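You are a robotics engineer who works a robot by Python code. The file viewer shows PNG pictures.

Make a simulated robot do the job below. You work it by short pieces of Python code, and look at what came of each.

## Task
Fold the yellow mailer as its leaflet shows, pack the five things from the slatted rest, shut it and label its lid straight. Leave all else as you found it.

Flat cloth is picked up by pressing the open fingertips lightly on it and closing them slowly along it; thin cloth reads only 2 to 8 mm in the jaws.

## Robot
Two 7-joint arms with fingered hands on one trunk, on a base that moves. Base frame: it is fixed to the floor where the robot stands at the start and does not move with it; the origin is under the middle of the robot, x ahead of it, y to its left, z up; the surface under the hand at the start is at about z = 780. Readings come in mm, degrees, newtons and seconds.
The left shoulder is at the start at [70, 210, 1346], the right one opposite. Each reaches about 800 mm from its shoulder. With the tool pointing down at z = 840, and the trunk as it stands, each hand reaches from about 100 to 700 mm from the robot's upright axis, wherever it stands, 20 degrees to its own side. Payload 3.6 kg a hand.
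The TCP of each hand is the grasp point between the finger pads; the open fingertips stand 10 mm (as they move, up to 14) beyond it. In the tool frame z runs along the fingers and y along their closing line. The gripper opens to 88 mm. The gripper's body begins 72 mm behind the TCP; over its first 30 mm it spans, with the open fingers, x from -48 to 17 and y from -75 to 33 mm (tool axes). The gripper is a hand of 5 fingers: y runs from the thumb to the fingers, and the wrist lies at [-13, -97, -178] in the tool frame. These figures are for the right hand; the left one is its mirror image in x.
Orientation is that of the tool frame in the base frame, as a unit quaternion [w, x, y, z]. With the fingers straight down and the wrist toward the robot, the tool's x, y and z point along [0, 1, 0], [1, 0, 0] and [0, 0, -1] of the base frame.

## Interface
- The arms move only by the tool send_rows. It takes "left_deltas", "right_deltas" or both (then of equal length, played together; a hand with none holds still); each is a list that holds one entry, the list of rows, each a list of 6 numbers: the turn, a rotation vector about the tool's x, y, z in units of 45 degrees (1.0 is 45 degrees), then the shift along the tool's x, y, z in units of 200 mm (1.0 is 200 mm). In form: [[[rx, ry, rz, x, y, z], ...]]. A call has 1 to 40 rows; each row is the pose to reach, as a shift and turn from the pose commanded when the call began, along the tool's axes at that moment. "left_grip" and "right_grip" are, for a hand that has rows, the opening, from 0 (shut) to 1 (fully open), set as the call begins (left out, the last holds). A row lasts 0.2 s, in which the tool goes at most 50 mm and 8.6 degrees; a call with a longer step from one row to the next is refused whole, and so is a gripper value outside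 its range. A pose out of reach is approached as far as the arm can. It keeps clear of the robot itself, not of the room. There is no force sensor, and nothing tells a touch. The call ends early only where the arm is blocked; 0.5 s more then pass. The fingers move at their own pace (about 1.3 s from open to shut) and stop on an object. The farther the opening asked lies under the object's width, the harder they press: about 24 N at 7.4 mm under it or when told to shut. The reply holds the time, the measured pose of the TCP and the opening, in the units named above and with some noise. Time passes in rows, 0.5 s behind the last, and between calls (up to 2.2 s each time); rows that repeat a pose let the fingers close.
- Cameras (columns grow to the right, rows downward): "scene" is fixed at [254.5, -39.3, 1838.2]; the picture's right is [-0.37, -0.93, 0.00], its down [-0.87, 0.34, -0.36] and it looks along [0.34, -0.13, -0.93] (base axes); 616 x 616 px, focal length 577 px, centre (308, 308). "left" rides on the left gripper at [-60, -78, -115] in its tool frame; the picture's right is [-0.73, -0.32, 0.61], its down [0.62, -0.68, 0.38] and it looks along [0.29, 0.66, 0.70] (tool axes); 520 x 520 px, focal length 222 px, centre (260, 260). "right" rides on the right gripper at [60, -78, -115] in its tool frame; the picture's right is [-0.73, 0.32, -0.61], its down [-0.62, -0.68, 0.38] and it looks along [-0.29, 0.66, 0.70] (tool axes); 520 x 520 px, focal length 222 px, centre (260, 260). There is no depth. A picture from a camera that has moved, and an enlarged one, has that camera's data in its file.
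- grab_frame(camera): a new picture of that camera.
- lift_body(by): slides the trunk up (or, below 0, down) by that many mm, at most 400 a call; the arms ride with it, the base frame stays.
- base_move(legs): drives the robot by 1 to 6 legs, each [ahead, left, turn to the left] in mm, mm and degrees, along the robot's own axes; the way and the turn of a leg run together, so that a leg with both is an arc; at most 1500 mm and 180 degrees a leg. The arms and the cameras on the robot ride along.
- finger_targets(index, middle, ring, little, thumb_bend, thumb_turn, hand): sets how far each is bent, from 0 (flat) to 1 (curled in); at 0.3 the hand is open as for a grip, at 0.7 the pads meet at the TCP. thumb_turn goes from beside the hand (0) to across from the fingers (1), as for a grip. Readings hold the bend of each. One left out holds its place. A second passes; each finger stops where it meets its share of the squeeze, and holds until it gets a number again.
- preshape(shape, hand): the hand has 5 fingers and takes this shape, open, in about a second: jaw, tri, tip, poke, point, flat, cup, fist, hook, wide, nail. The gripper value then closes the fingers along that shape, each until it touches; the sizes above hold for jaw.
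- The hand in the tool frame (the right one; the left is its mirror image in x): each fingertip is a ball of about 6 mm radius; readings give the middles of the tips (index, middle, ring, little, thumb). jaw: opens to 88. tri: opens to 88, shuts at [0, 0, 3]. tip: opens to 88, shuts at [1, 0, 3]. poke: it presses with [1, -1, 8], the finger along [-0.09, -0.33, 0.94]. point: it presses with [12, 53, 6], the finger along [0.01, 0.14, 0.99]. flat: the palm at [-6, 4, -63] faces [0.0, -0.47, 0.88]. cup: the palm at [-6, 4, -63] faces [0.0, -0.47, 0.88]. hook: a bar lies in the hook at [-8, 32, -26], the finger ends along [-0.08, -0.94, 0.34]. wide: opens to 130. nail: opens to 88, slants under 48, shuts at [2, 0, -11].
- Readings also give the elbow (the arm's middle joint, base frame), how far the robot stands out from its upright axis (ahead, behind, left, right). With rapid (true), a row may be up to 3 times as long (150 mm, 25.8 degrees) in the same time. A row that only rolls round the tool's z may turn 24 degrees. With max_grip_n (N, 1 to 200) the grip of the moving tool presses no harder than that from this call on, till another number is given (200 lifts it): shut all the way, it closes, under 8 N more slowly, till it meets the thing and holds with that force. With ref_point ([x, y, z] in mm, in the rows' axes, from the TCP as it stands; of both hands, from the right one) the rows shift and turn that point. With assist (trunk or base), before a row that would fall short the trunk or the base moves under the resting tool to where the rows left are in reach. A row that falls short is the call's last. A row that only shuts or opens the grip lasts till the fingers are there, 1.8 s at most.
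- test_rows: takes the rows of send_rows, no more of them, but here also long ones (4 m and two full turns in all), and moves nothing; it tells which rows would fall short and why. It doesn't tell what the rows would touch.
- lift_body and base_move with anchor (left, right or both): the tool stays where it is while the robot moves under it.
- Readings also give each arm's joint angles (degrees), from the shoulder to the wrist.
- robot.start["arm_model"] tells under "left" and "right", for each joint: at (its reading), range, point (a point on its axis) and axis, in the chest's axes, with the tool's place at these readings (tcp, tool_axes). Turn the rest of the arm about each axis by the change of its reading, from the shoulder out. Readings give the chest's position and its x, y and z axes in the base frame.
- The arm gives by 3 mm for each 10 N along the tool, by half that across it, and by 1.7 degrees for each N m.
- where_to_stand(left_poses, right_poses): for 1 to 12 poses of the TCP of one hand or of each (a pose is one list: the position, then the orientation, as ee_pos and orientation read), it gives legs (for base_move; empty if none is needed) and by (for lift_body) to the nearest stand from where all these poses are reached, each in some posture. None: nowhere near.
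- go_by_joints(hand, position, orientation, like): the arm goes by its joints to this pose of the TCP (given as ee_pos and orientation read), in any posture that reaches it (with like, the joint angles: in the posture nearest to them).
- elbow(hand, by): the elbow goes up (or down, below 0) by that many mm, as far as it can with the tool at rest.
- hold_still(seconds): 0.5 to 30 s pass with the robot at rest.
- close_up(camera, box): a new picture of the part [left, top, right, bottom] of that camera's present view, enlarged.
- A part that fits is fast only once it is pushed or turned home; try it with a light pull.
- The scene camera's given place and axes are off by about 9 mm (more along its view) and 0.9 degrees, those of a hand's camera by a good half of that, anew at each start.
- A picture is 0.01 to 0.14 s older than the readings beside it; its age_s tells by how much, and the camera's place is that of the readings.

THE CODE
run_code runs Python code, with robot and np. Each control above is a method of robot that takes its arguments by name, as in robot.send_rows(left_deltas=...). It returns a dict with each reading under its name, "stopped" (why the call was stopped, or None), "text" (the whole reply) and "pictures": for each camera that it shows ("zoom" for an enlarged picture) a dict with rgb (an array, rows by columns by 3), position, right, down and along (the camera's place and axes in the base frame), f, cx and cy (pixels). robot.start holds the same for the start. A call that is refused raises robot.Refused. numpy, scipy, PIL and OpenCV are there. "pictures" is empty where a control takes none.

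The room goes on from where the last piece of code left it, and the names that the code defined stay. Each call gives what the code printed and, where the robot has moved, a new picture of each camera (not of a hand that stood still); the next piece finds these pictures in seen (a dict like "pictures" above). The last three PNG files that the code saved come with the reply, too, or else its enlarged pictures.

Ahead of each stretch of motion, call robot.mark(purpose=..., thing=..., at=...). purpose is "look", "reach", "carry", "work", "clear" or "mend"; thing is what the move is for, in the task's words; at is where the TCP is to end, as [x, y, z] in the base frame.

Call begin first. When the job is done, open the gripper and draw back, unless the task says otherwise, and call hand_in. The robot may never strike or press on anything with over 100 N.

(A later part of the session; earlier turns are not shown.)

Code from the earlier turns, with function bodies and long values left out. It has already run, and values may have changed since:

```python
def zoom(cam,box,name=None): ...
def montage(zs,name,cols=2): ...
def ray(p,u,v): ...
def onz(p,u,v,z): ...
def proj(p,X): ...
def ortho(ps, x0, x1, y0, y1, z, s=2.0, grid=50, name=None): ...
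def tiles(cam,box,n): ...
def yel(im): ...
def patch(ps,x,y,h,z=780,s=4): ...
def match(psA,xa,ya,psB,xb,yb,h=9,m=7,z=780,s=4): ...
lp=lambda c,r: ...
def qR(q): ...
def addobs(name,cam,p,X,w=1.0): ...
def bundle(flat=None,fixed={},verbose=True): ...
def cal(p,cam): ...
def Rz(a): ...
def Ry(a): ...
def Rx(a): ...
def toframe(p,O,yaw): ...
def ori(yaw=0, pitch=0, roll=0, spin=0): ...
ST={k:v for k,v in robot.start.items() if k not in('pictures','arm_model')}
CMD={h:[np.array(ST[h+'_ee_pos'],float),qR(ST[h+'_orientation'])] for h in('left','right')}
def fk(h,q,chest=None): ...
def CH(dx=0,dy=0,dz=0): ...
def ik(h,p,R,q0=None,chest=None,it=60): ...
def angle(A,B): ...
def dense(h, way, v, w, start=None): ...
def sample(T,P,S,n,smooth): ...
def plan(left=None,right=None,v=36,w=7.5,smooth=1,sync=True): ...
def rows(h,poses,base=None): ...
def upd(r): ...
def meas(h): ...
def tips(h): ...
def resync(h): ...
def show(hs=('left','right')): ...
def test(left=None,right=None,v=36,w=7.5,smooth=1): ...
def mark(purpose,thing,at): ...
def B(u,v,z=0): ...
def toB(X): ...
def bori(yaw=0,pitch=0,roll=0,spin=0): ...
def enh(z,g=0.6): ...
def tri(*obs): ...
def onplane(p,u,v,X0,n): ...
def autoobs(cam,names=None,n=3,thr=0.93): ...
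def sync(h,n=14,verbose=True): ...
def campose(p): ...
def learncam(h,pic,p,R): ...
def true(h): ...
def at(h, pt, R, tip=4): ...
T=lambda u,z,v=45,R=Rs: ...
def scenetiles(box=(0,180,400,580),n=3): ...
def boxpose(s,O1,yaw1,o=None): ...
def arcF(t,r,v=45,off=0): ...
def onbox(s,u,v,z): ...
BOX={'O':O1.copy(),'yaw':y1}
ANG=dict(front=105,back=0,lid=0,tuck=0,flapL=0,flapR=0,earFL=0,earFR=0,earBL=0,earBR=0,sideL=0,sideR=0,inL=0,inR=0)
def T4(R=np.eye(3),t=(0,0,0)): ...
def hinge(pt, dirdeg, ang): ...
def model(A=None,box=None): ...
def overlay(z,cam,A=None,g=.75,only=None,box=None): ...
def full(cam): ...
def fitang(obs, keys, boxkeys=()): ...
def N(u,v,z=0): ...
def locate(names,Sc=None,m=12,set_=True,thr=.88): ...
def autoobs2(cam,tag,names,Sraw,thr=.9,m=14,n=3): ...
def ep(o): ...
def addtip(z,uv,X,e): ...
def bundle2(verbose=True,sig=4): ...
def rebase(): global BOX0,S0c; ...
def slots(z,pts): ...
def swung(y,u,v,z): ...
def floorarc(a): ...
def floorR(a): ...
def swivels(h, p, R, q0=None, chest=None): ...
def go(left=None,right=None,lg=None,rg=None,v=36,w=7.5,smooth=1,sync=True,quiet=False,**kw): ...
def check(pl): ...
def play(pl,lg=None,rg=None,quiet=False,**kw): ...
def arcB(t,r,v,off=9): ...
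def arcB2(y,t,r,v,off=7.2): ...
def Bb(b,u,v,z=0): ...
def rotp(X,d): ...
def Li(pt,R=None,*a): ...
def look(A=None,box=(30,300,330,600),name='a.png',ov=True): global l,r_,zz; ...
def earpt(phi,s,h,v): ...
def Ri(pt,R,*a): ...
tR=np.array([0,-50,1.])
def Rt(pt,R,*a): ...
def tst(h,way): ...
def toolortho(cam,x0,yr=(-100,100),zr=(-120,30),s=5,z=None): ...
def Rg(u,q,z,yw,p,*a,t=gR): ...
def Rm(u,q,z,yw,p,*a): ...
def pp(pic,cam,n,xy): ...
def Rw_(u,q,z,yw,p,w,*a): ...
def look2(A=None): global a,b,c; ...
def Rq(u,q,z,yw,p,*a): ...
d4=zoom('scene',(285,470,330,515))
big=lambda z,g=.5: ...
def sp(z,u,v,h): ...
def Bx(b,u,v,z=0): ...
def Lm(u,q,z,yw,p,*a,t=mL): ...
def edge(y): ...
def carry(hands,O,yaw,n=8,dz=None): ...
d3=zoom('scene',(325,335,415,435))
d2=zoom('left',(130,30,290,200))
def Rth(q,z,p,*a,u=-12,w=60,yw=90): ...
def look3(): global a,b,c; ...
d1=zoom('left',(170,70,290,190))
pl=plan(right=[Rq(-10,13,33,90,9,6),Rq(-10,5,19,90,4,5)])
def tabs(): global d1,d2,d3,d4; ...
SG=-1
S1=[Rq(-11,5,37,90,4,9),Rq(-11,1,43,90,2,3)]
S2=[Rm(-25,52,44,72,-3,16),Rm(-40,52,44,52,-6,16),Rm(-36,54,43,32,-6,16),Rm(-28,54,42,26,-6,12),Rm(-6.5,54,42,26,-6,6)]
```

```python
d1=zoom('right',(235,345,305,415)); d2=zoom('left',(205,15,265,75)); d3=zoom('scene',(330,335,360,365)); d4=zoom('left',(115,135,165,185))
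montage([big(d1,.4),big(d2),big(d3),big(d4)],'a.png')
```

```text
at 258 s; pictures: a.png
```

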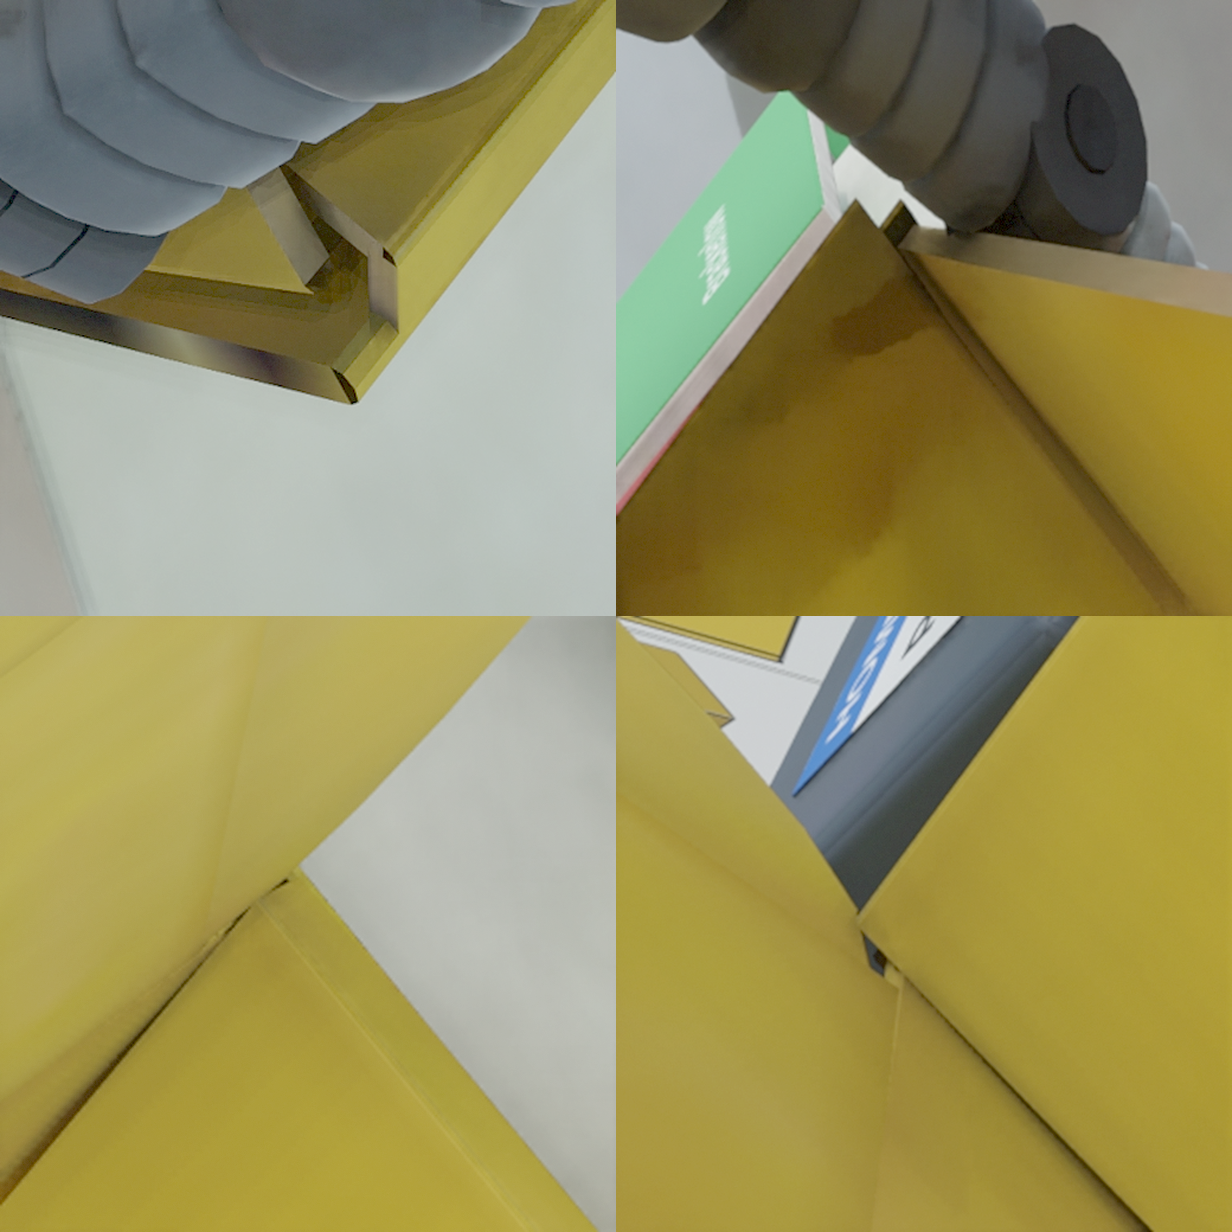

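```python
def pu(z,cam,px,u):
    k=z['rgb'].shape[0]/616; o,d=ray(cal(z,cam),px[0]*k,px[1]*k); ob=toB(o); db=d@Rz(BOX['yaw']); X=ob+db*(u-ob[0])/db[0]; return (X+[0,124.5,0]).round(1)
for nm,px,u in [('strip out0',(398,332),-83),('strip out1',(397,265),-83),('strip in0',(370,312),-83),('strip in1',(368,255),-83),('inner out0',(384,246),-83),('inner out1',(285,166),-82.5),('outer top out',(355,403),-86),('outer top in',(334,368),-86),('outer low out',(0,318),-86),('front top out',(308,290),-87),('front top in',(329,260),-84.5)]:
    print(nm,pu(d1,'right',px,u))
```

```text
strip out0 [-83.   3.  76.]
strip out1 [-83.    7.8  79.5]
strip in0 [-83.    4.1  74.3]
strip in1 [-83.    8.2  77.3]
inner out0 [-83.    9.   79.3]
inner out1 [-82.5  13.5  73.2]
outer top out [-86.    0.4  73. ]
outer top in [-86.    2.8  72.8]
outer low out [-86.    1.2  32.1]
front top out [-87.    9.2  76.6]
front top in [-84.5   9.   75.8]
at 258 s; pictures: none, as the robot has not moved
```

```python
print(ST['right_fingertips'])
thw=toB(CMD['right'][0]+CMD['right'][1]@tR); print(thw+[0,124.5,0])
for p_,ro in ((-18,0),(-14,8),(-10,14),(-6,20)):
    R=bori(26,p_,ro); P=B(*(thw+[-3,0,-4]))-R@tR
    f=lambda t:(toB(P+R@np.array(t,float))+[0,124.5,0]).round()
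    print(p_,ro,'mcp',f((-38,22,-50)),'hypo',f((-40,0,-64)),'ringmcp',f((-23,25,-50)),'little',f((-36,48,-14)),'ring',f((-22,50,0)),'index',f((5,49,3)),'thenar',f((0,-25,-52)))
    tst('right',[(P,R)])
```

```text
[[5.0, 47.4, 4.1], [-9.2, 50.8, 2.6], [-23.6, 50.1, 0.5], [-35.5, 47.1, -15.4], [0.8, -50.3, 1.0]]
[-99.4  19.   53.9]
-18 0 mcp [-10.  22.  76.] hypo [-24.  13.  96.] ringmcp [-14.  37.  75.] little [ 1. 30. 34.] ring [-7. 41. 20.] index [-20.  65.  17.] thenar [-66.  37.  93.]
3 1 ['every row is in reach']
-14 8 mcp [-10.  14.  76.] hypo [-25.   3.  95.] ringmcp [-14.  29.  78.] little [ 2. 28. 36.] ring [-6. 42. 24.] index [-19.  66.  25.] thenar [-66.  29.  95.]
3 1 ['every row is in reach']
-10 14 mcp [-11.   9.  77.] hypo [-26.  -4.  94.] ringmcp [-14.  24.  80.] little [ 2. 27. 39.] ring [-5. 42. 28.] index [-17.  67.  32.] thenar [-67.  22.  96.]
3 1 ['every row is in reach']
-6 20 mcp [-11.   4.  77.] hypo [-27. -11.  92.] ringmcp [-14.  18.  82.] little [ 2. 27. 41.] ring [-4. 43. 33.] index [-16.  67.  39.] thenar [-67.  16.  97.]
4 1 ['every row is in reach']
at 260 s; pictures: scene
```

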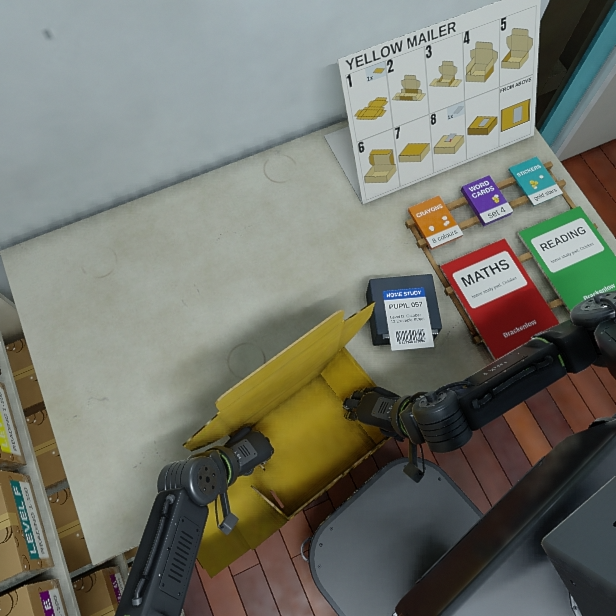

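```python
pbL=toB(meas('left')[0]); print(pbL, toB(CMD['left'][0]))
Rs=bori(-90)
mark('mend','yellow mailer: both left ears',B(-2,121,22))
go(left=[(B(pbL[0],pbL[1]+1,14),CMD['left'][1],5),(B(pbL[0]-2,127,24),Rs,6),(B(-2,128,24),Rs,12)],lg=50/88)
show(['right'])
print([toB(t).round(1) for t in tips('left')],ST['left_bend'])
d1=zoom('left',(200,200,400,400)); d2=zoom('right',(90,0,290,200)); c=zoom('scene',(305,325,425,445)); d4=zoom('scene',(210,420,320,530))
montage([big(d1,.6),big(d2),overlay(c,'scene'),overlay(d4,'scene')],'a.png')
```

```text
[ 24.1 111.8  10.7] [ 23.6 112.2   4.5]
left at [351.1   8.  807.3] err [-0.6  0.1  0.9] 0.2 deg w 50.3 q [ 36.  55. -76. 102.  88. -43. -63.] elbow [ 108.  230. 1118.]
t 262.3 chest [66.0, -253.6, 1275.4]
right at [ 354.1 -208.7  831.9] err [-0.8  1.5 -0.2] 0.1 deg w 81.5 q [ 18.  38. -76. 127.  -0. -76.  59.] elbow [ 330. -559. 1031.]
t 262.3 chest [66.0, -253.6, 1275.4]
[array([-7.7, 97.3, 22.1]), array([ 5.6, 98.2, 20.7]), array([21.1, 97.4, 24.8]), array([33.8, 95.6, 34.9]), array([ -2.9, 160.3,  21.2])] [0.47, 0.47, 0.48, 0.47, 0.47, 1.0]
at 263 s; pictures: scene, left, a.png
```

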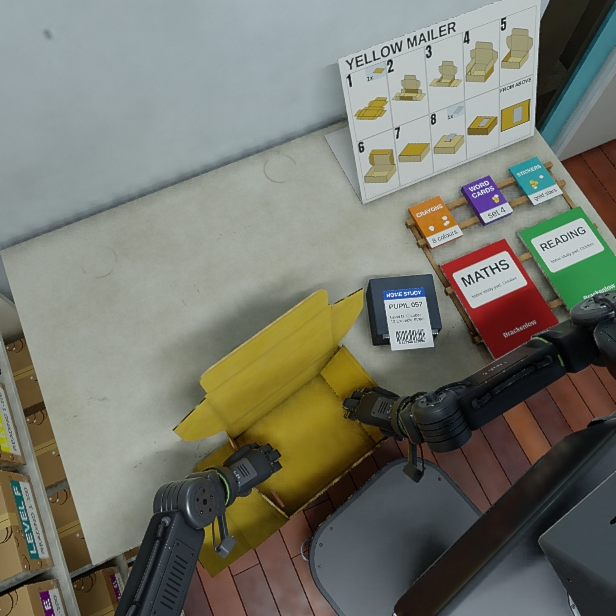

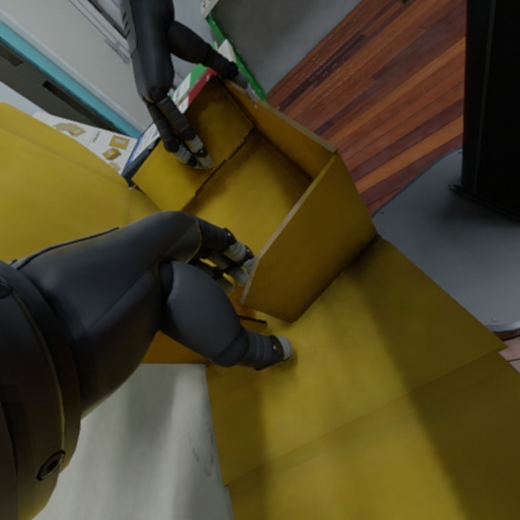

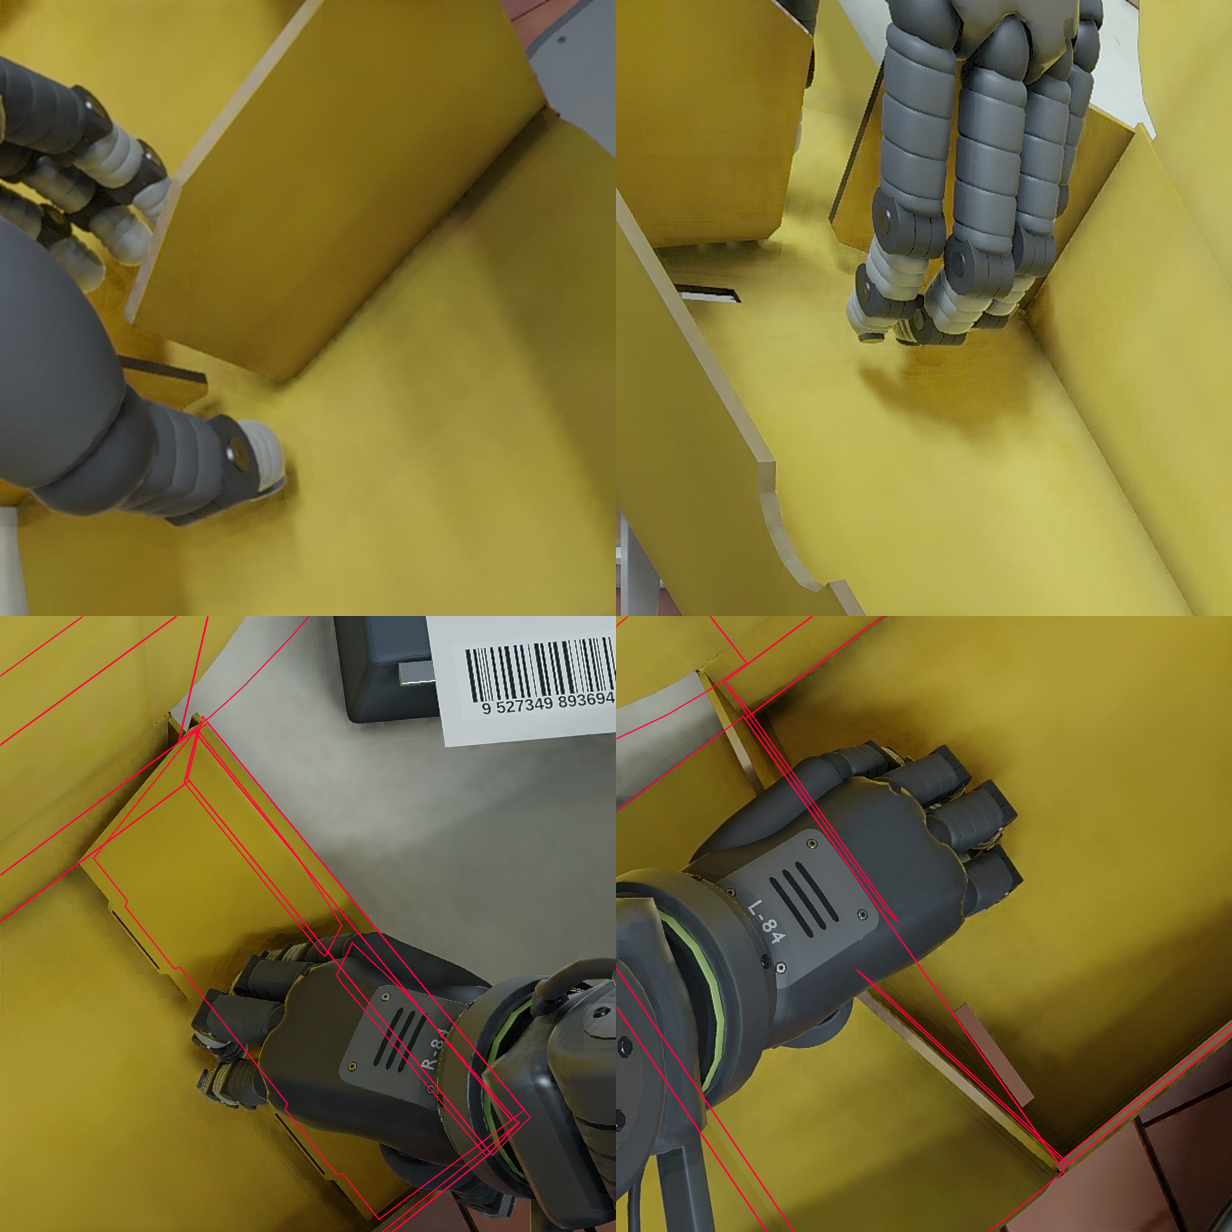

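```python
k=520/616
def t2(p1,p2):
    o1,e1=ray(cal(d1,'left'),p1[0]*k,p1[1]*k); o2,e2=ray(cal(d2,'right'),p2[0]*k,p2[1]*k)
    s=np.linalg.lstsq(np.stack([e1,-e2],1),o2-o1,rcond=None)[0]; X1=o1+s[0]*e1; X2=o2+s[1]*e2; return toB(X1).round(1),toB(X2).round(1)
print('front tip low',t2((270,380),(165,226)),'front C1',t2((128,318),(196,36)),'back tip low',t2((207,378),(214,219)))
print('thumb',toB(tips('left')[4]).round(1))
```

```text
front tip low (array([ -8.6, 141.1,   8.5]), array([ -9.1, 141.2,   8.2])) front C1 (array([-10.9, 141.3,  57.3]), array([-10.4, 141.2,  57.8])) back tip low (array([  1.3, 136.4,  16.7]), array([  1.7, 136.3,  17. ]))
thumb [ -2.9 160.3  21.2]
at 263 s; pictures: none, as the robot has not moved
```

```python
R95=bori(-94)
P_=(B(-3.8,124,28),R95)
play({'left':plan(left=[P_],v=4)['left']+[P_]*5},lg=0.0)
print([toB(t).round(1) for t in tips('left')],ST['left_bend'])
go(left=[(B(-4,122,10),R95,5)])
print([toB(t).round(1) for t in tips('left')],ST['left_bend'])
d1=zoom('left',(200,200,400,400)); d2=zoom('right',(90,0,290,200)); c=zoom('scene',(305,325,425,445)); d4=zoom('scene',(210,420,320,530))
montage([big(d1,.6),big(d2),overlay(c,'scene'),overlay(d4,'scene')],'a.png')
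```

```text
left at [349.9   4.1 809.3] err [-1.1  0.6 -1.1] 0.3 deg w 2.0 q [ 36.  54. -76. 102.  89. -46. -66.] elbow [ 114.  228. 1116.]
t 267.0 chest [66.2, -253.6, 1275.4]
[array([-10.2, 124.1,  23.4]), array([  3.6, 122.3,  23.5]), array([ 18.3, 121.6,  26.9]), array([ 31. , 118. ,  35.9]), array([ -4. , 136.3,  25. ])] [0.71, 0.71, 0.71, 0.71, 0.65, 1.0]
left at [351.1   0.9 792. ] err [-0.2 -0.6 -0.4] 0.3 deg w 0.0 q [ 35.  52. -77.  99.  89. -45. -68.] elbow [ 117.  219. 1106.]
t 268.7 chest [66.0, -253.6, 1275.4]
[array([ -8.9, 126.3,   8.9]), array([  4.1, 121.9,   6. ]), array([ 18.7, 121.3,   8.4]), array([ 32. , 117.7,  19.6]), array([ -3.2, 119.1,  12.2])] [0.72, 0.72, 0.72, 0.72, 0.7, 1.0]
at 269 s; pictures: scene, right, left, a.png
```

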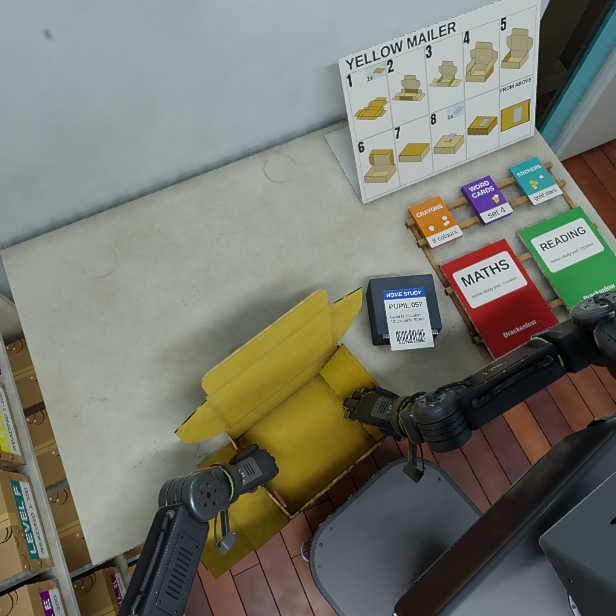

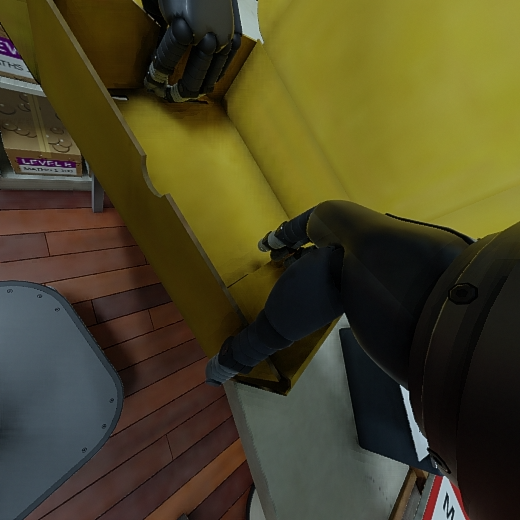

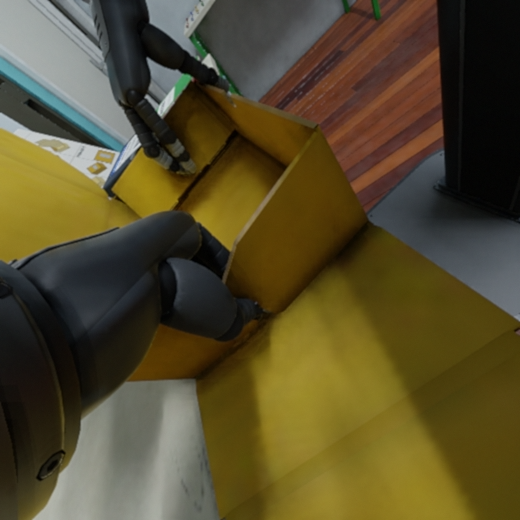

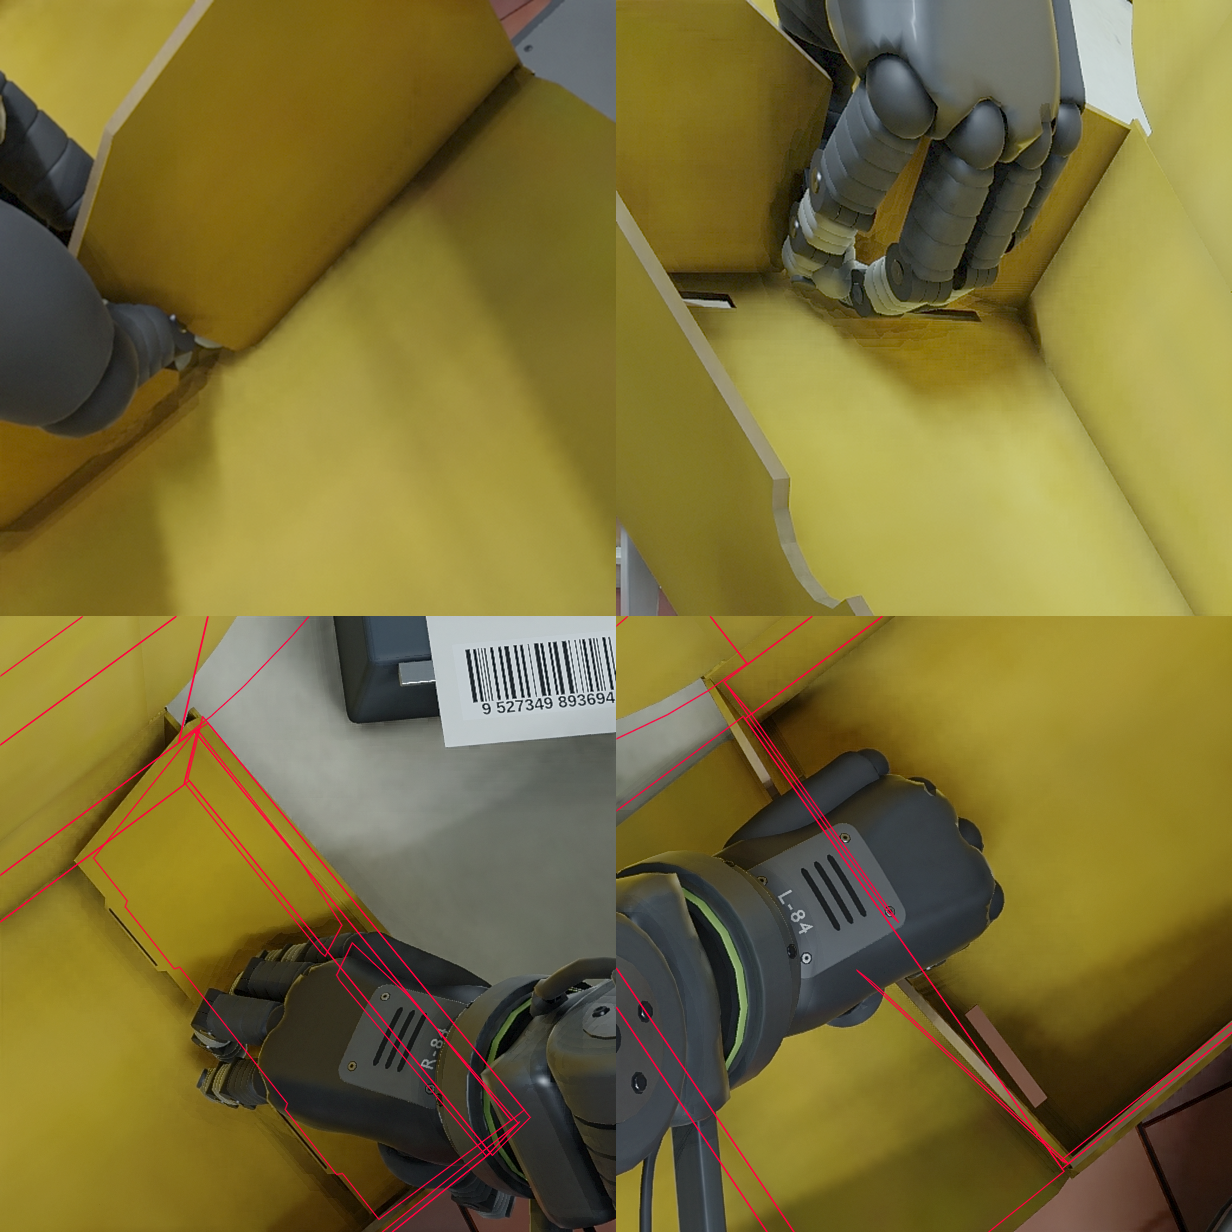

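```python
Rb=bori(-90,10,25)
W=[(B(-4,124,12),R95,2),(B(2,128,30),bori(-92,4,10),9),(B(14,128,33),Rb,9)]
tst('left',W+[(B(9,123,5),Rb)])
f=lambda t:toB(W[-1][0]+Rb@np.array(t,float)).round()
print('palm edge',f((-17,10,-62)),'thenar',f((0,-17,-47)),'wrist',f((13,-97,-178)),'cam',f((-60,-78,-115)))
mark('mend','yellow mailer: both left ears',B(9,123,8))
go(left=W,lg=46/88)
print([toB(t).round(1) for t in tips('left')],ST['left_bend'])
d1=zoom('left',(180,180,380,380)); d2=zoom('right',(90,0,290,200)); c=zoom('scene',(305,325,425,445)); d4=zoom('scene',(210,420,320,530))
montage([big(d1,.6),big(d2),overlay(c,'scene'),overlay(d4,'scene')],'a.png')
```

```text
8 1 ['every row is in reach']
palm edge [-28. 127.  83.] thenar [ -6. 152.  72.] wrist [-49. 252. 180.] cam [-89. 219.  97.]
left at [367.   11.3 816.5] err [-0.1 -0.6  1.1] 0.3 deg w 46.6 q [ 21.  61. -69. 107.  98. -17. -93.] elbow [  58.  230. 1118.]
t 271.6 chest [65.8, -253.6, 1275.4]
[array([10.5, 98.8, 34.5]), array([23.5, 99.5, 40.2]), array([ 35.3, 100.4,  49.5]), array([ 41.9, 100.7,  63.9]), array([ 14.5, 156.9,  26.9])] [0.49, 0.49, 0.49, 0.49, 0.49, 1.0]
at 272 s; pictures: scene, right, left, a.png
```

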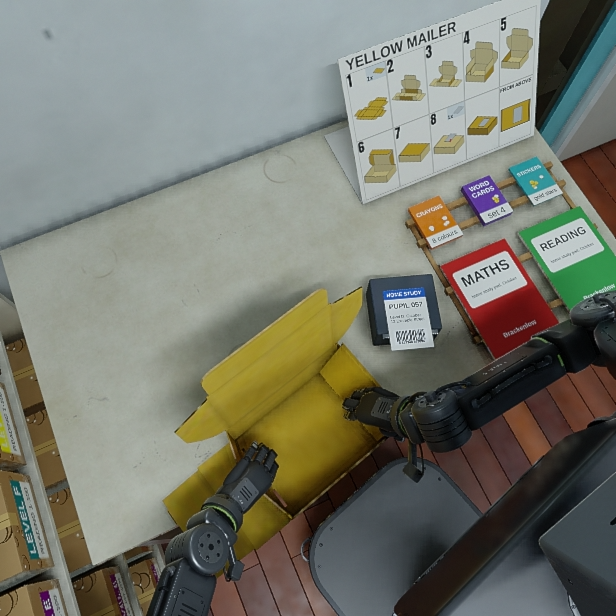

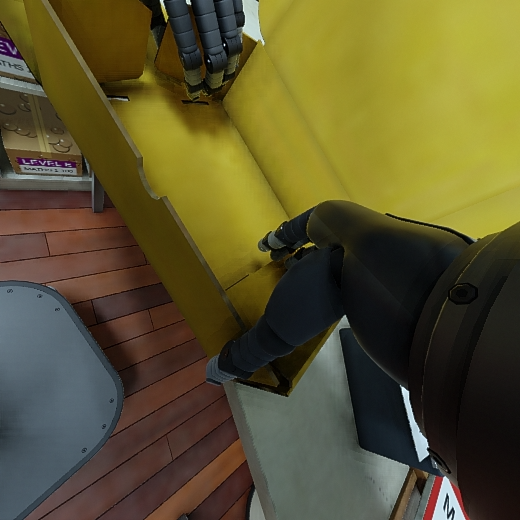

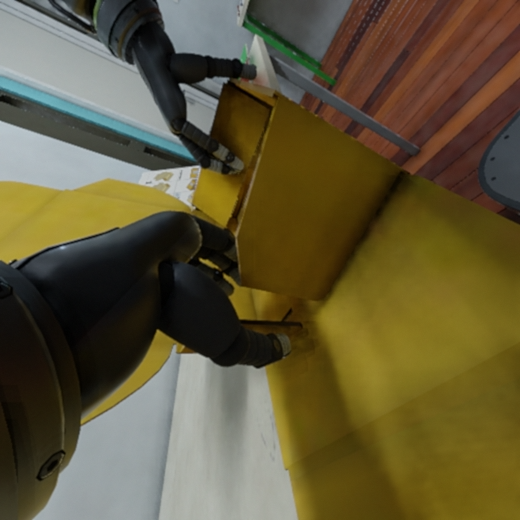

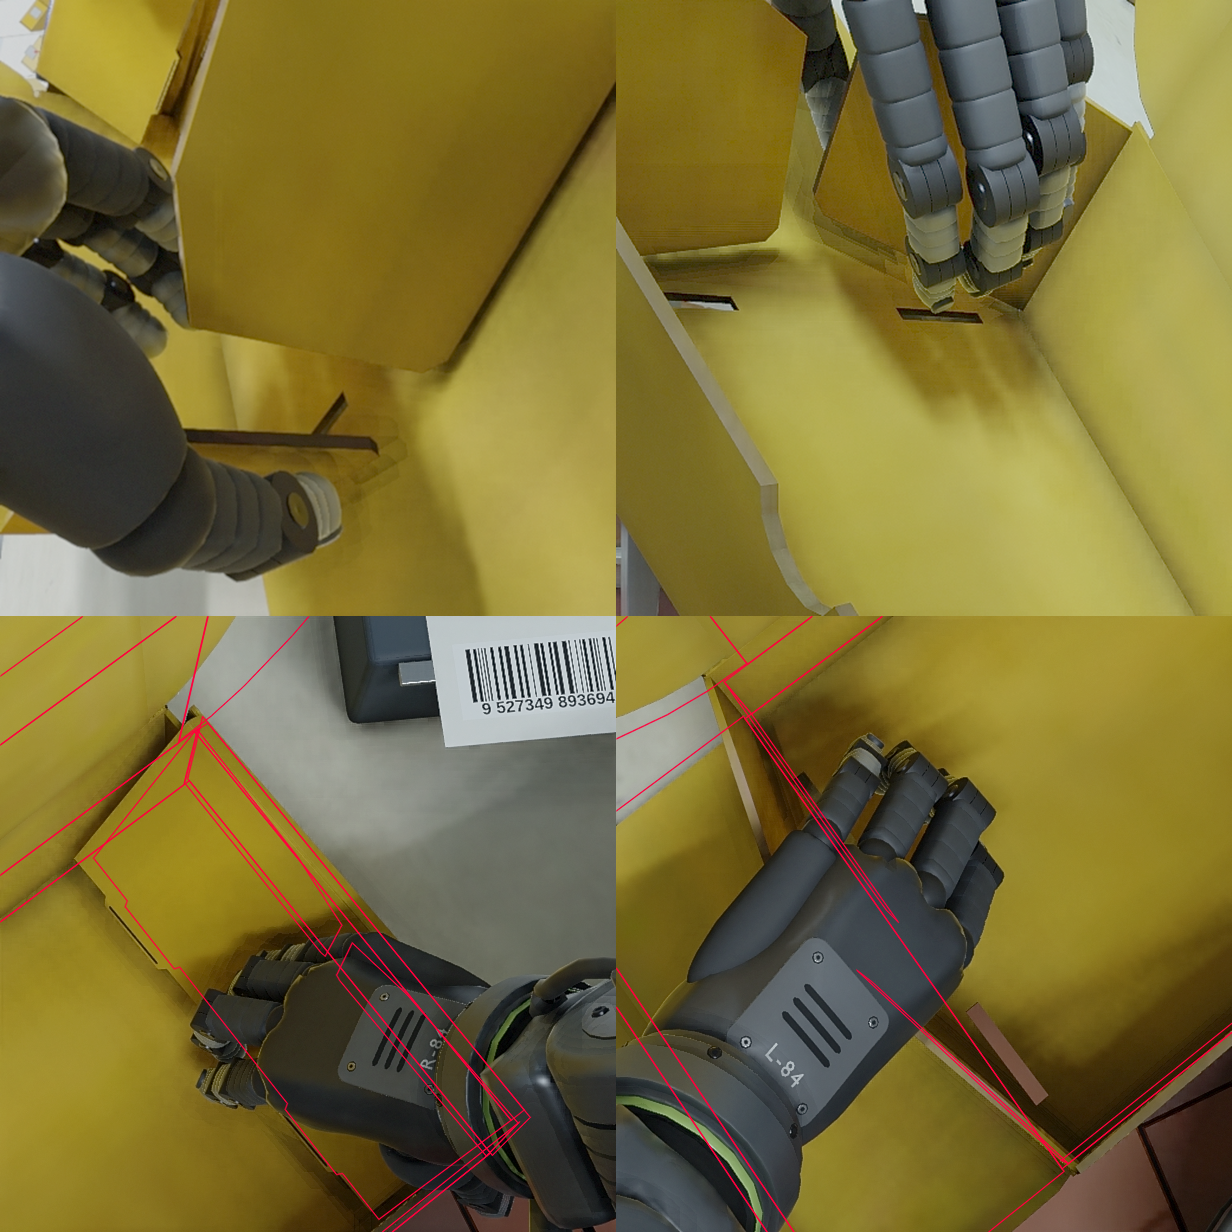

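```python
P_=(B(14,127,31),Rb)
play({'left':[P_]*5},lg=0.0)
print([toB(t).round(1) for t in tips('left')],ST['left_bend'])
go(left=[(B(10.5,124,19),Rb,6),(B(9,123,9),Rb,5)])
print([toB(t).round(1) for t in tips('left')],ST['left_bend'])
d1=zoom('left',(150,150,350,350)); d2=zoom('right',(90,0,290,200)); c=zoom('scene',(305,325,425,445)); d4=zoom('scene',(210,420,320,530))
montage([big(d1,.6),big(d2),overlay(c,'scene'),overlay(d4,'scene')],'a.png')
```

```text
left at [368.   10.5 813.4] err [ 0.6 -0.5  0. ] 0.3 deg w 6.1 q [ 21.  61. -69. 107.  99. -17. -94.] elbow [  54.  232. 1117.]
t 275.6 chest [65.7, -253.5, 1275.4]
[array([ 10.4, 115.7,  27.8]), array([ 24. , 121.3,  32.6]), array([ 36.6, 121.7,  42.1]), array([ 42.6, 121.9,  56. ]), array([ 14.7, 136.2,  25.7])] [0.67, 0.7, 0.7, 0.68, 0.66, 1.0]
left at [364.6   4.  801.3] err [ 1.  -1.8  9.9] 0.6 deg w 0.0 q [ 19.  59. -68. 104. 100. -16. -98.] elbow [  53.  225. 1107.]
t 277.4 chest [64.5, -255.2, 1275.9]
[array([  5.1, 116.1,  15.2]), array([ 16.5, 116.7,  20.7]), array([ 30.8, 117.6,  28.3]), array([ 38.2, 117.5,  44.4]), array([ 11.4, 126.5,  16.1])] [0.71, 0.7, 0.7, 0.7, 0.7, 1.0]
at 278 s; pictures: scene, left, a.png
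```

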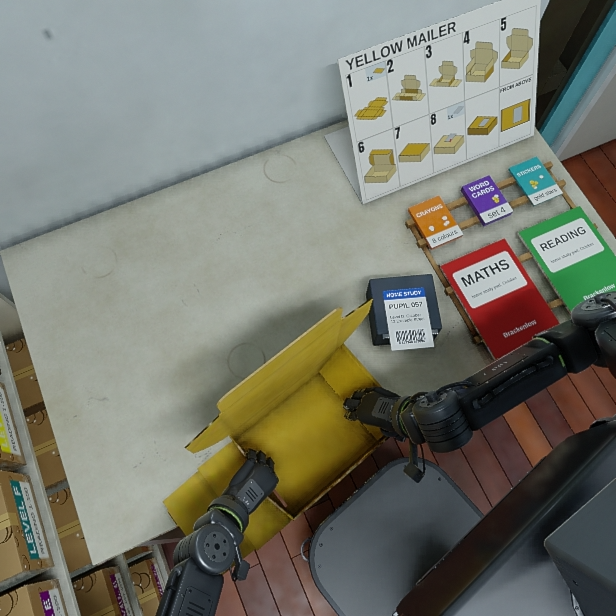

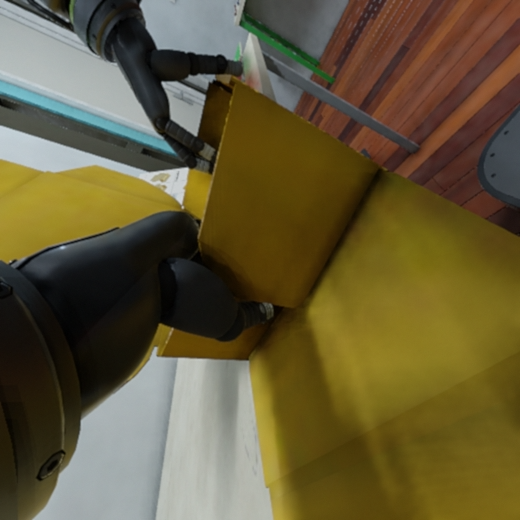

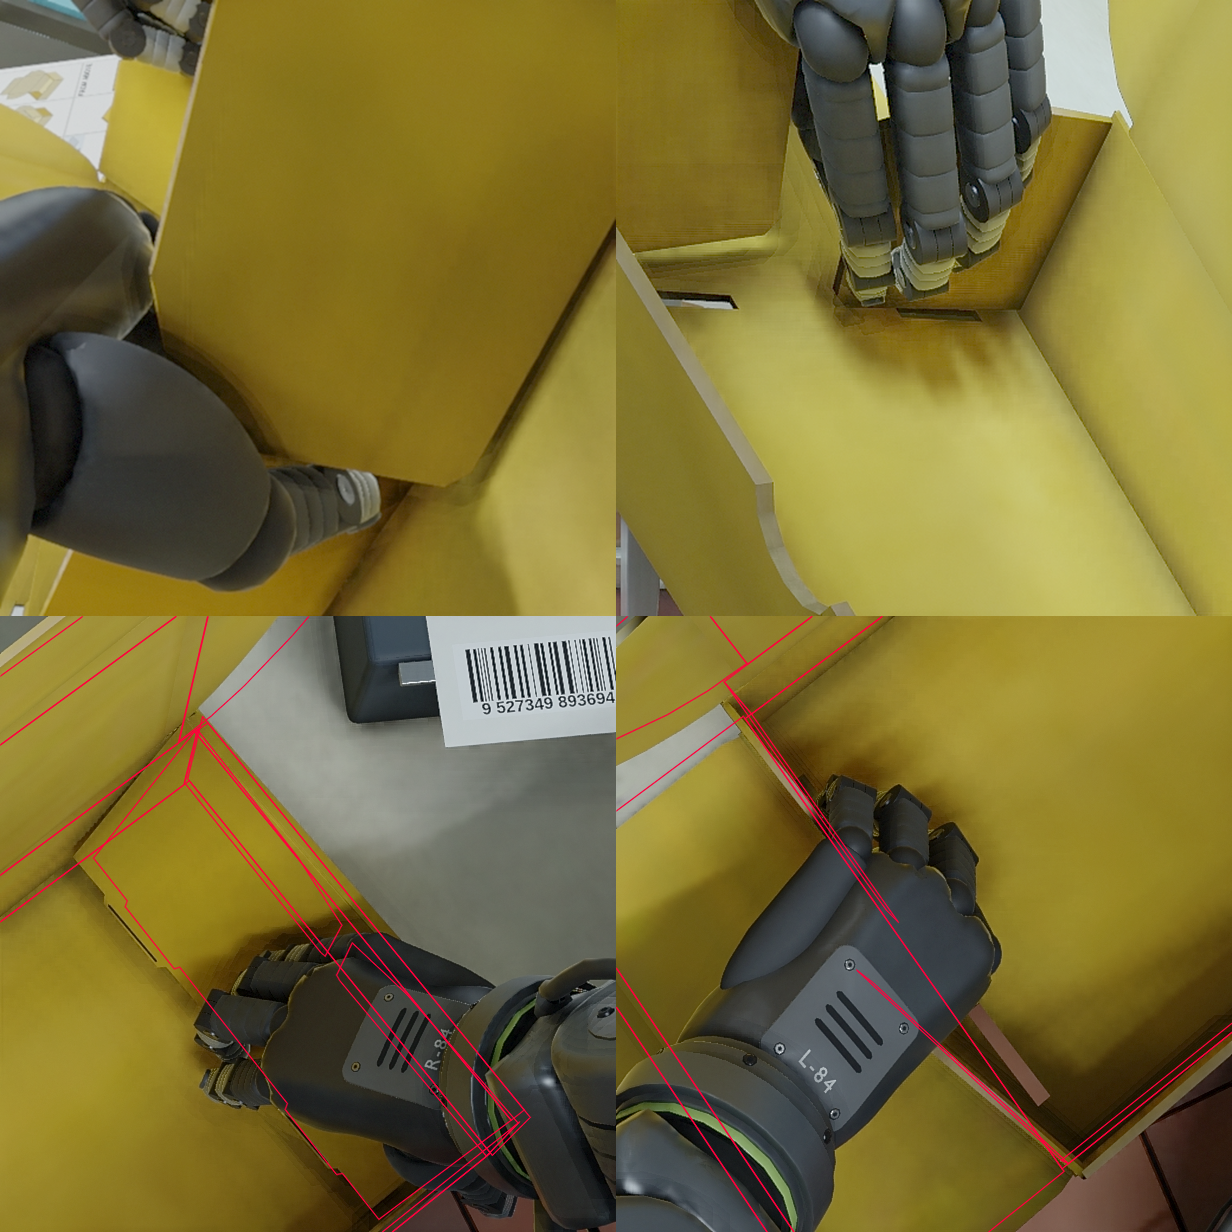

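```python
import inspect
s=zoom('scene',(180,230,460,510)); l=full('left'); r=full('right')
montage([enh(s),enh(l),enh(r),overlay(s,'scene')],'a.png')
```

```text
at 280 s; pictures: a.png
```

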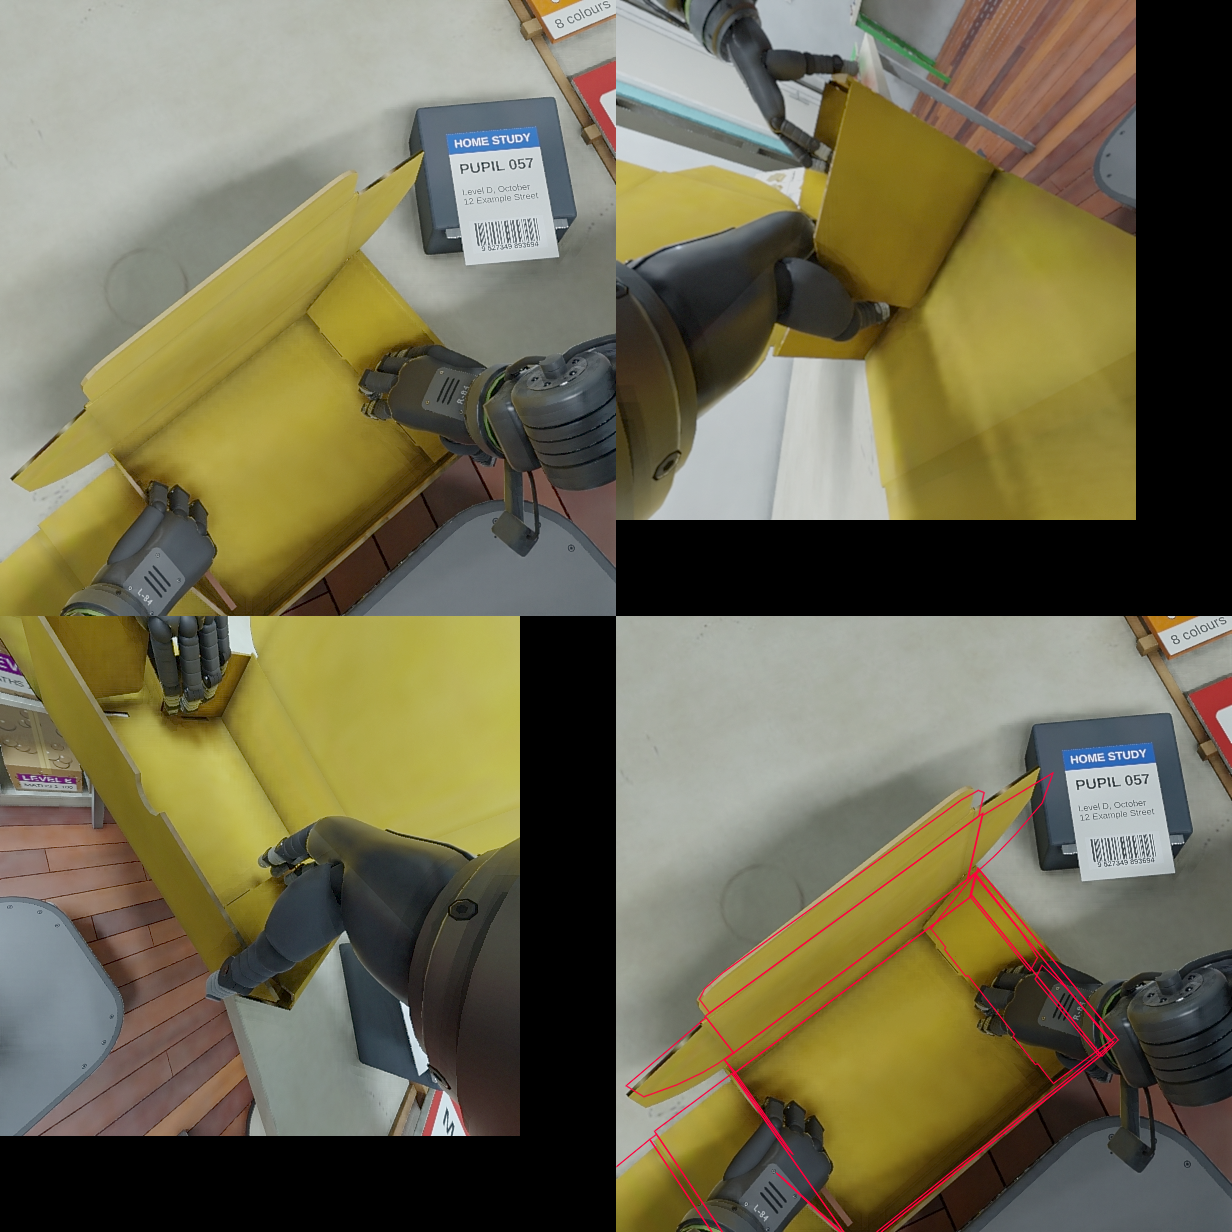

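```python
def uqz(p,sg=-1):
    b=toB(p); return np.array([b[0],124.5-sg*b[1],b[2]])
print('tips now'); print(np.array([uqz(t) for t in tips('right')]).round(1))
print('left tips'); print(np.array([uqz(t,1) for t in tips('left')]).round(1))
tp=np.array(ST['right_fingertips'])
way=[Rm(-22,54,43,30,-5),Rm(-34,54,43,38,-4),Rm(-38,52,44,52,-4),Rm(-25,52,46,72,6),Rm(-10,52,48,86,12)]
for p,R in way:
    print(uqz(p+R@tp[4]).round(0),uqz(p+R@tp[0]).round(0),uqz(p+R@tp[3]).round(0),'thenar',uqz(p+R@np.array([0,-21,-50])).round(0))
tst('right',way)
print({k:v for k,v in ST.items() if 'grip' in k or 'open' in k})
```

```text
tips now
[[-15.2  66.6  41.6]
 [ -5.8  55.4  42.7]
 [  1.1  43.7  44. ]
 [  4.2  31.   61. ]
 [-99.9  19.8  55.2]]
left tips
[[ 5.1  8.4 15.2]
 [16.5  7.8 20.7]
 [30.8  6.9 28.3]
 [38.2  7.  44.4]
 [11.4 -2.  16.1]]
[-113.   13.   54.] [-31.  65.  42.] [-10.  31.  61.] thenar [-84.  29. 101.]
[-118.    0.   52.] [-45.  64.  42.] [-19.  33.  61.] thenar [-92.  20. 100.]
[-107.  -20.   53.] [-51.  59.  43.] [-18.  35.  62.] thenar [-86.   5. 101.]
[-65. -40.  37.] [-39.  55.  44.] [-1. 40. 64.] thenar [-57. -17.  91.]
[-26. -45.  29.] [-24.  51.  46.] [16. 44. 65.] thenar [-25. -27.  85.]
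10 1 ['every row is in reach']
{}
at 282 s; pictures: scene
```

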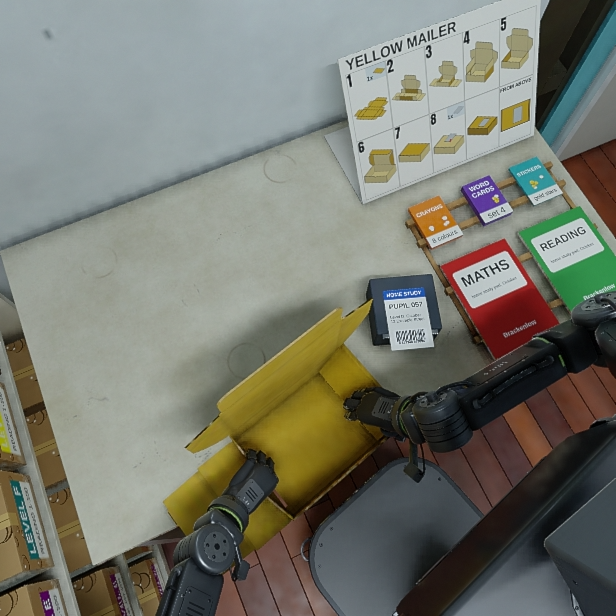

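```python
mark('work','yellow mailer: right inner wall',Rw_(-3,51,50,90,14,48)[0])
go(right=[Rm(-22,54,43,30,-5),Rm(-34,54,43,38,-4),Rm(-38,52,44,52,-4),Rm(-25,52,46,72,6)],v=24,quiet=True)
go(right=[Rw_(-3,50,48,90,14,48)],rg=.5,v=12,w=5)
print(np.array([uqz(t) for t in tips('right')]).round(1))
s=zoom('scene',(220,300,440,520)); l=full('left'); r=full('right')
montage([enh(s),enh(l),enh(r),overlay(s,'scene')],'a.png')
```

```text
right at [ 404.  -222.2  826.6] err [ 2.9 -2.6 -0.2] 0.2 deg w 47.0 q [  77.   41. -137.  108.   56.    7.   -2.] elbow [ 475. -538. 1199.]
t 286.1 chest [65.2, -256.3, 1275.8]
[[-15.7  46.8  48.6]
 [ -1.6  47.8  48.7]
 [ 12.6  59.   53.8]
 [ 25.3  41.6  59.5]
 [-11.8  -8.4  34.2]]
at 286 s; pictures: scene, right, a.png
```

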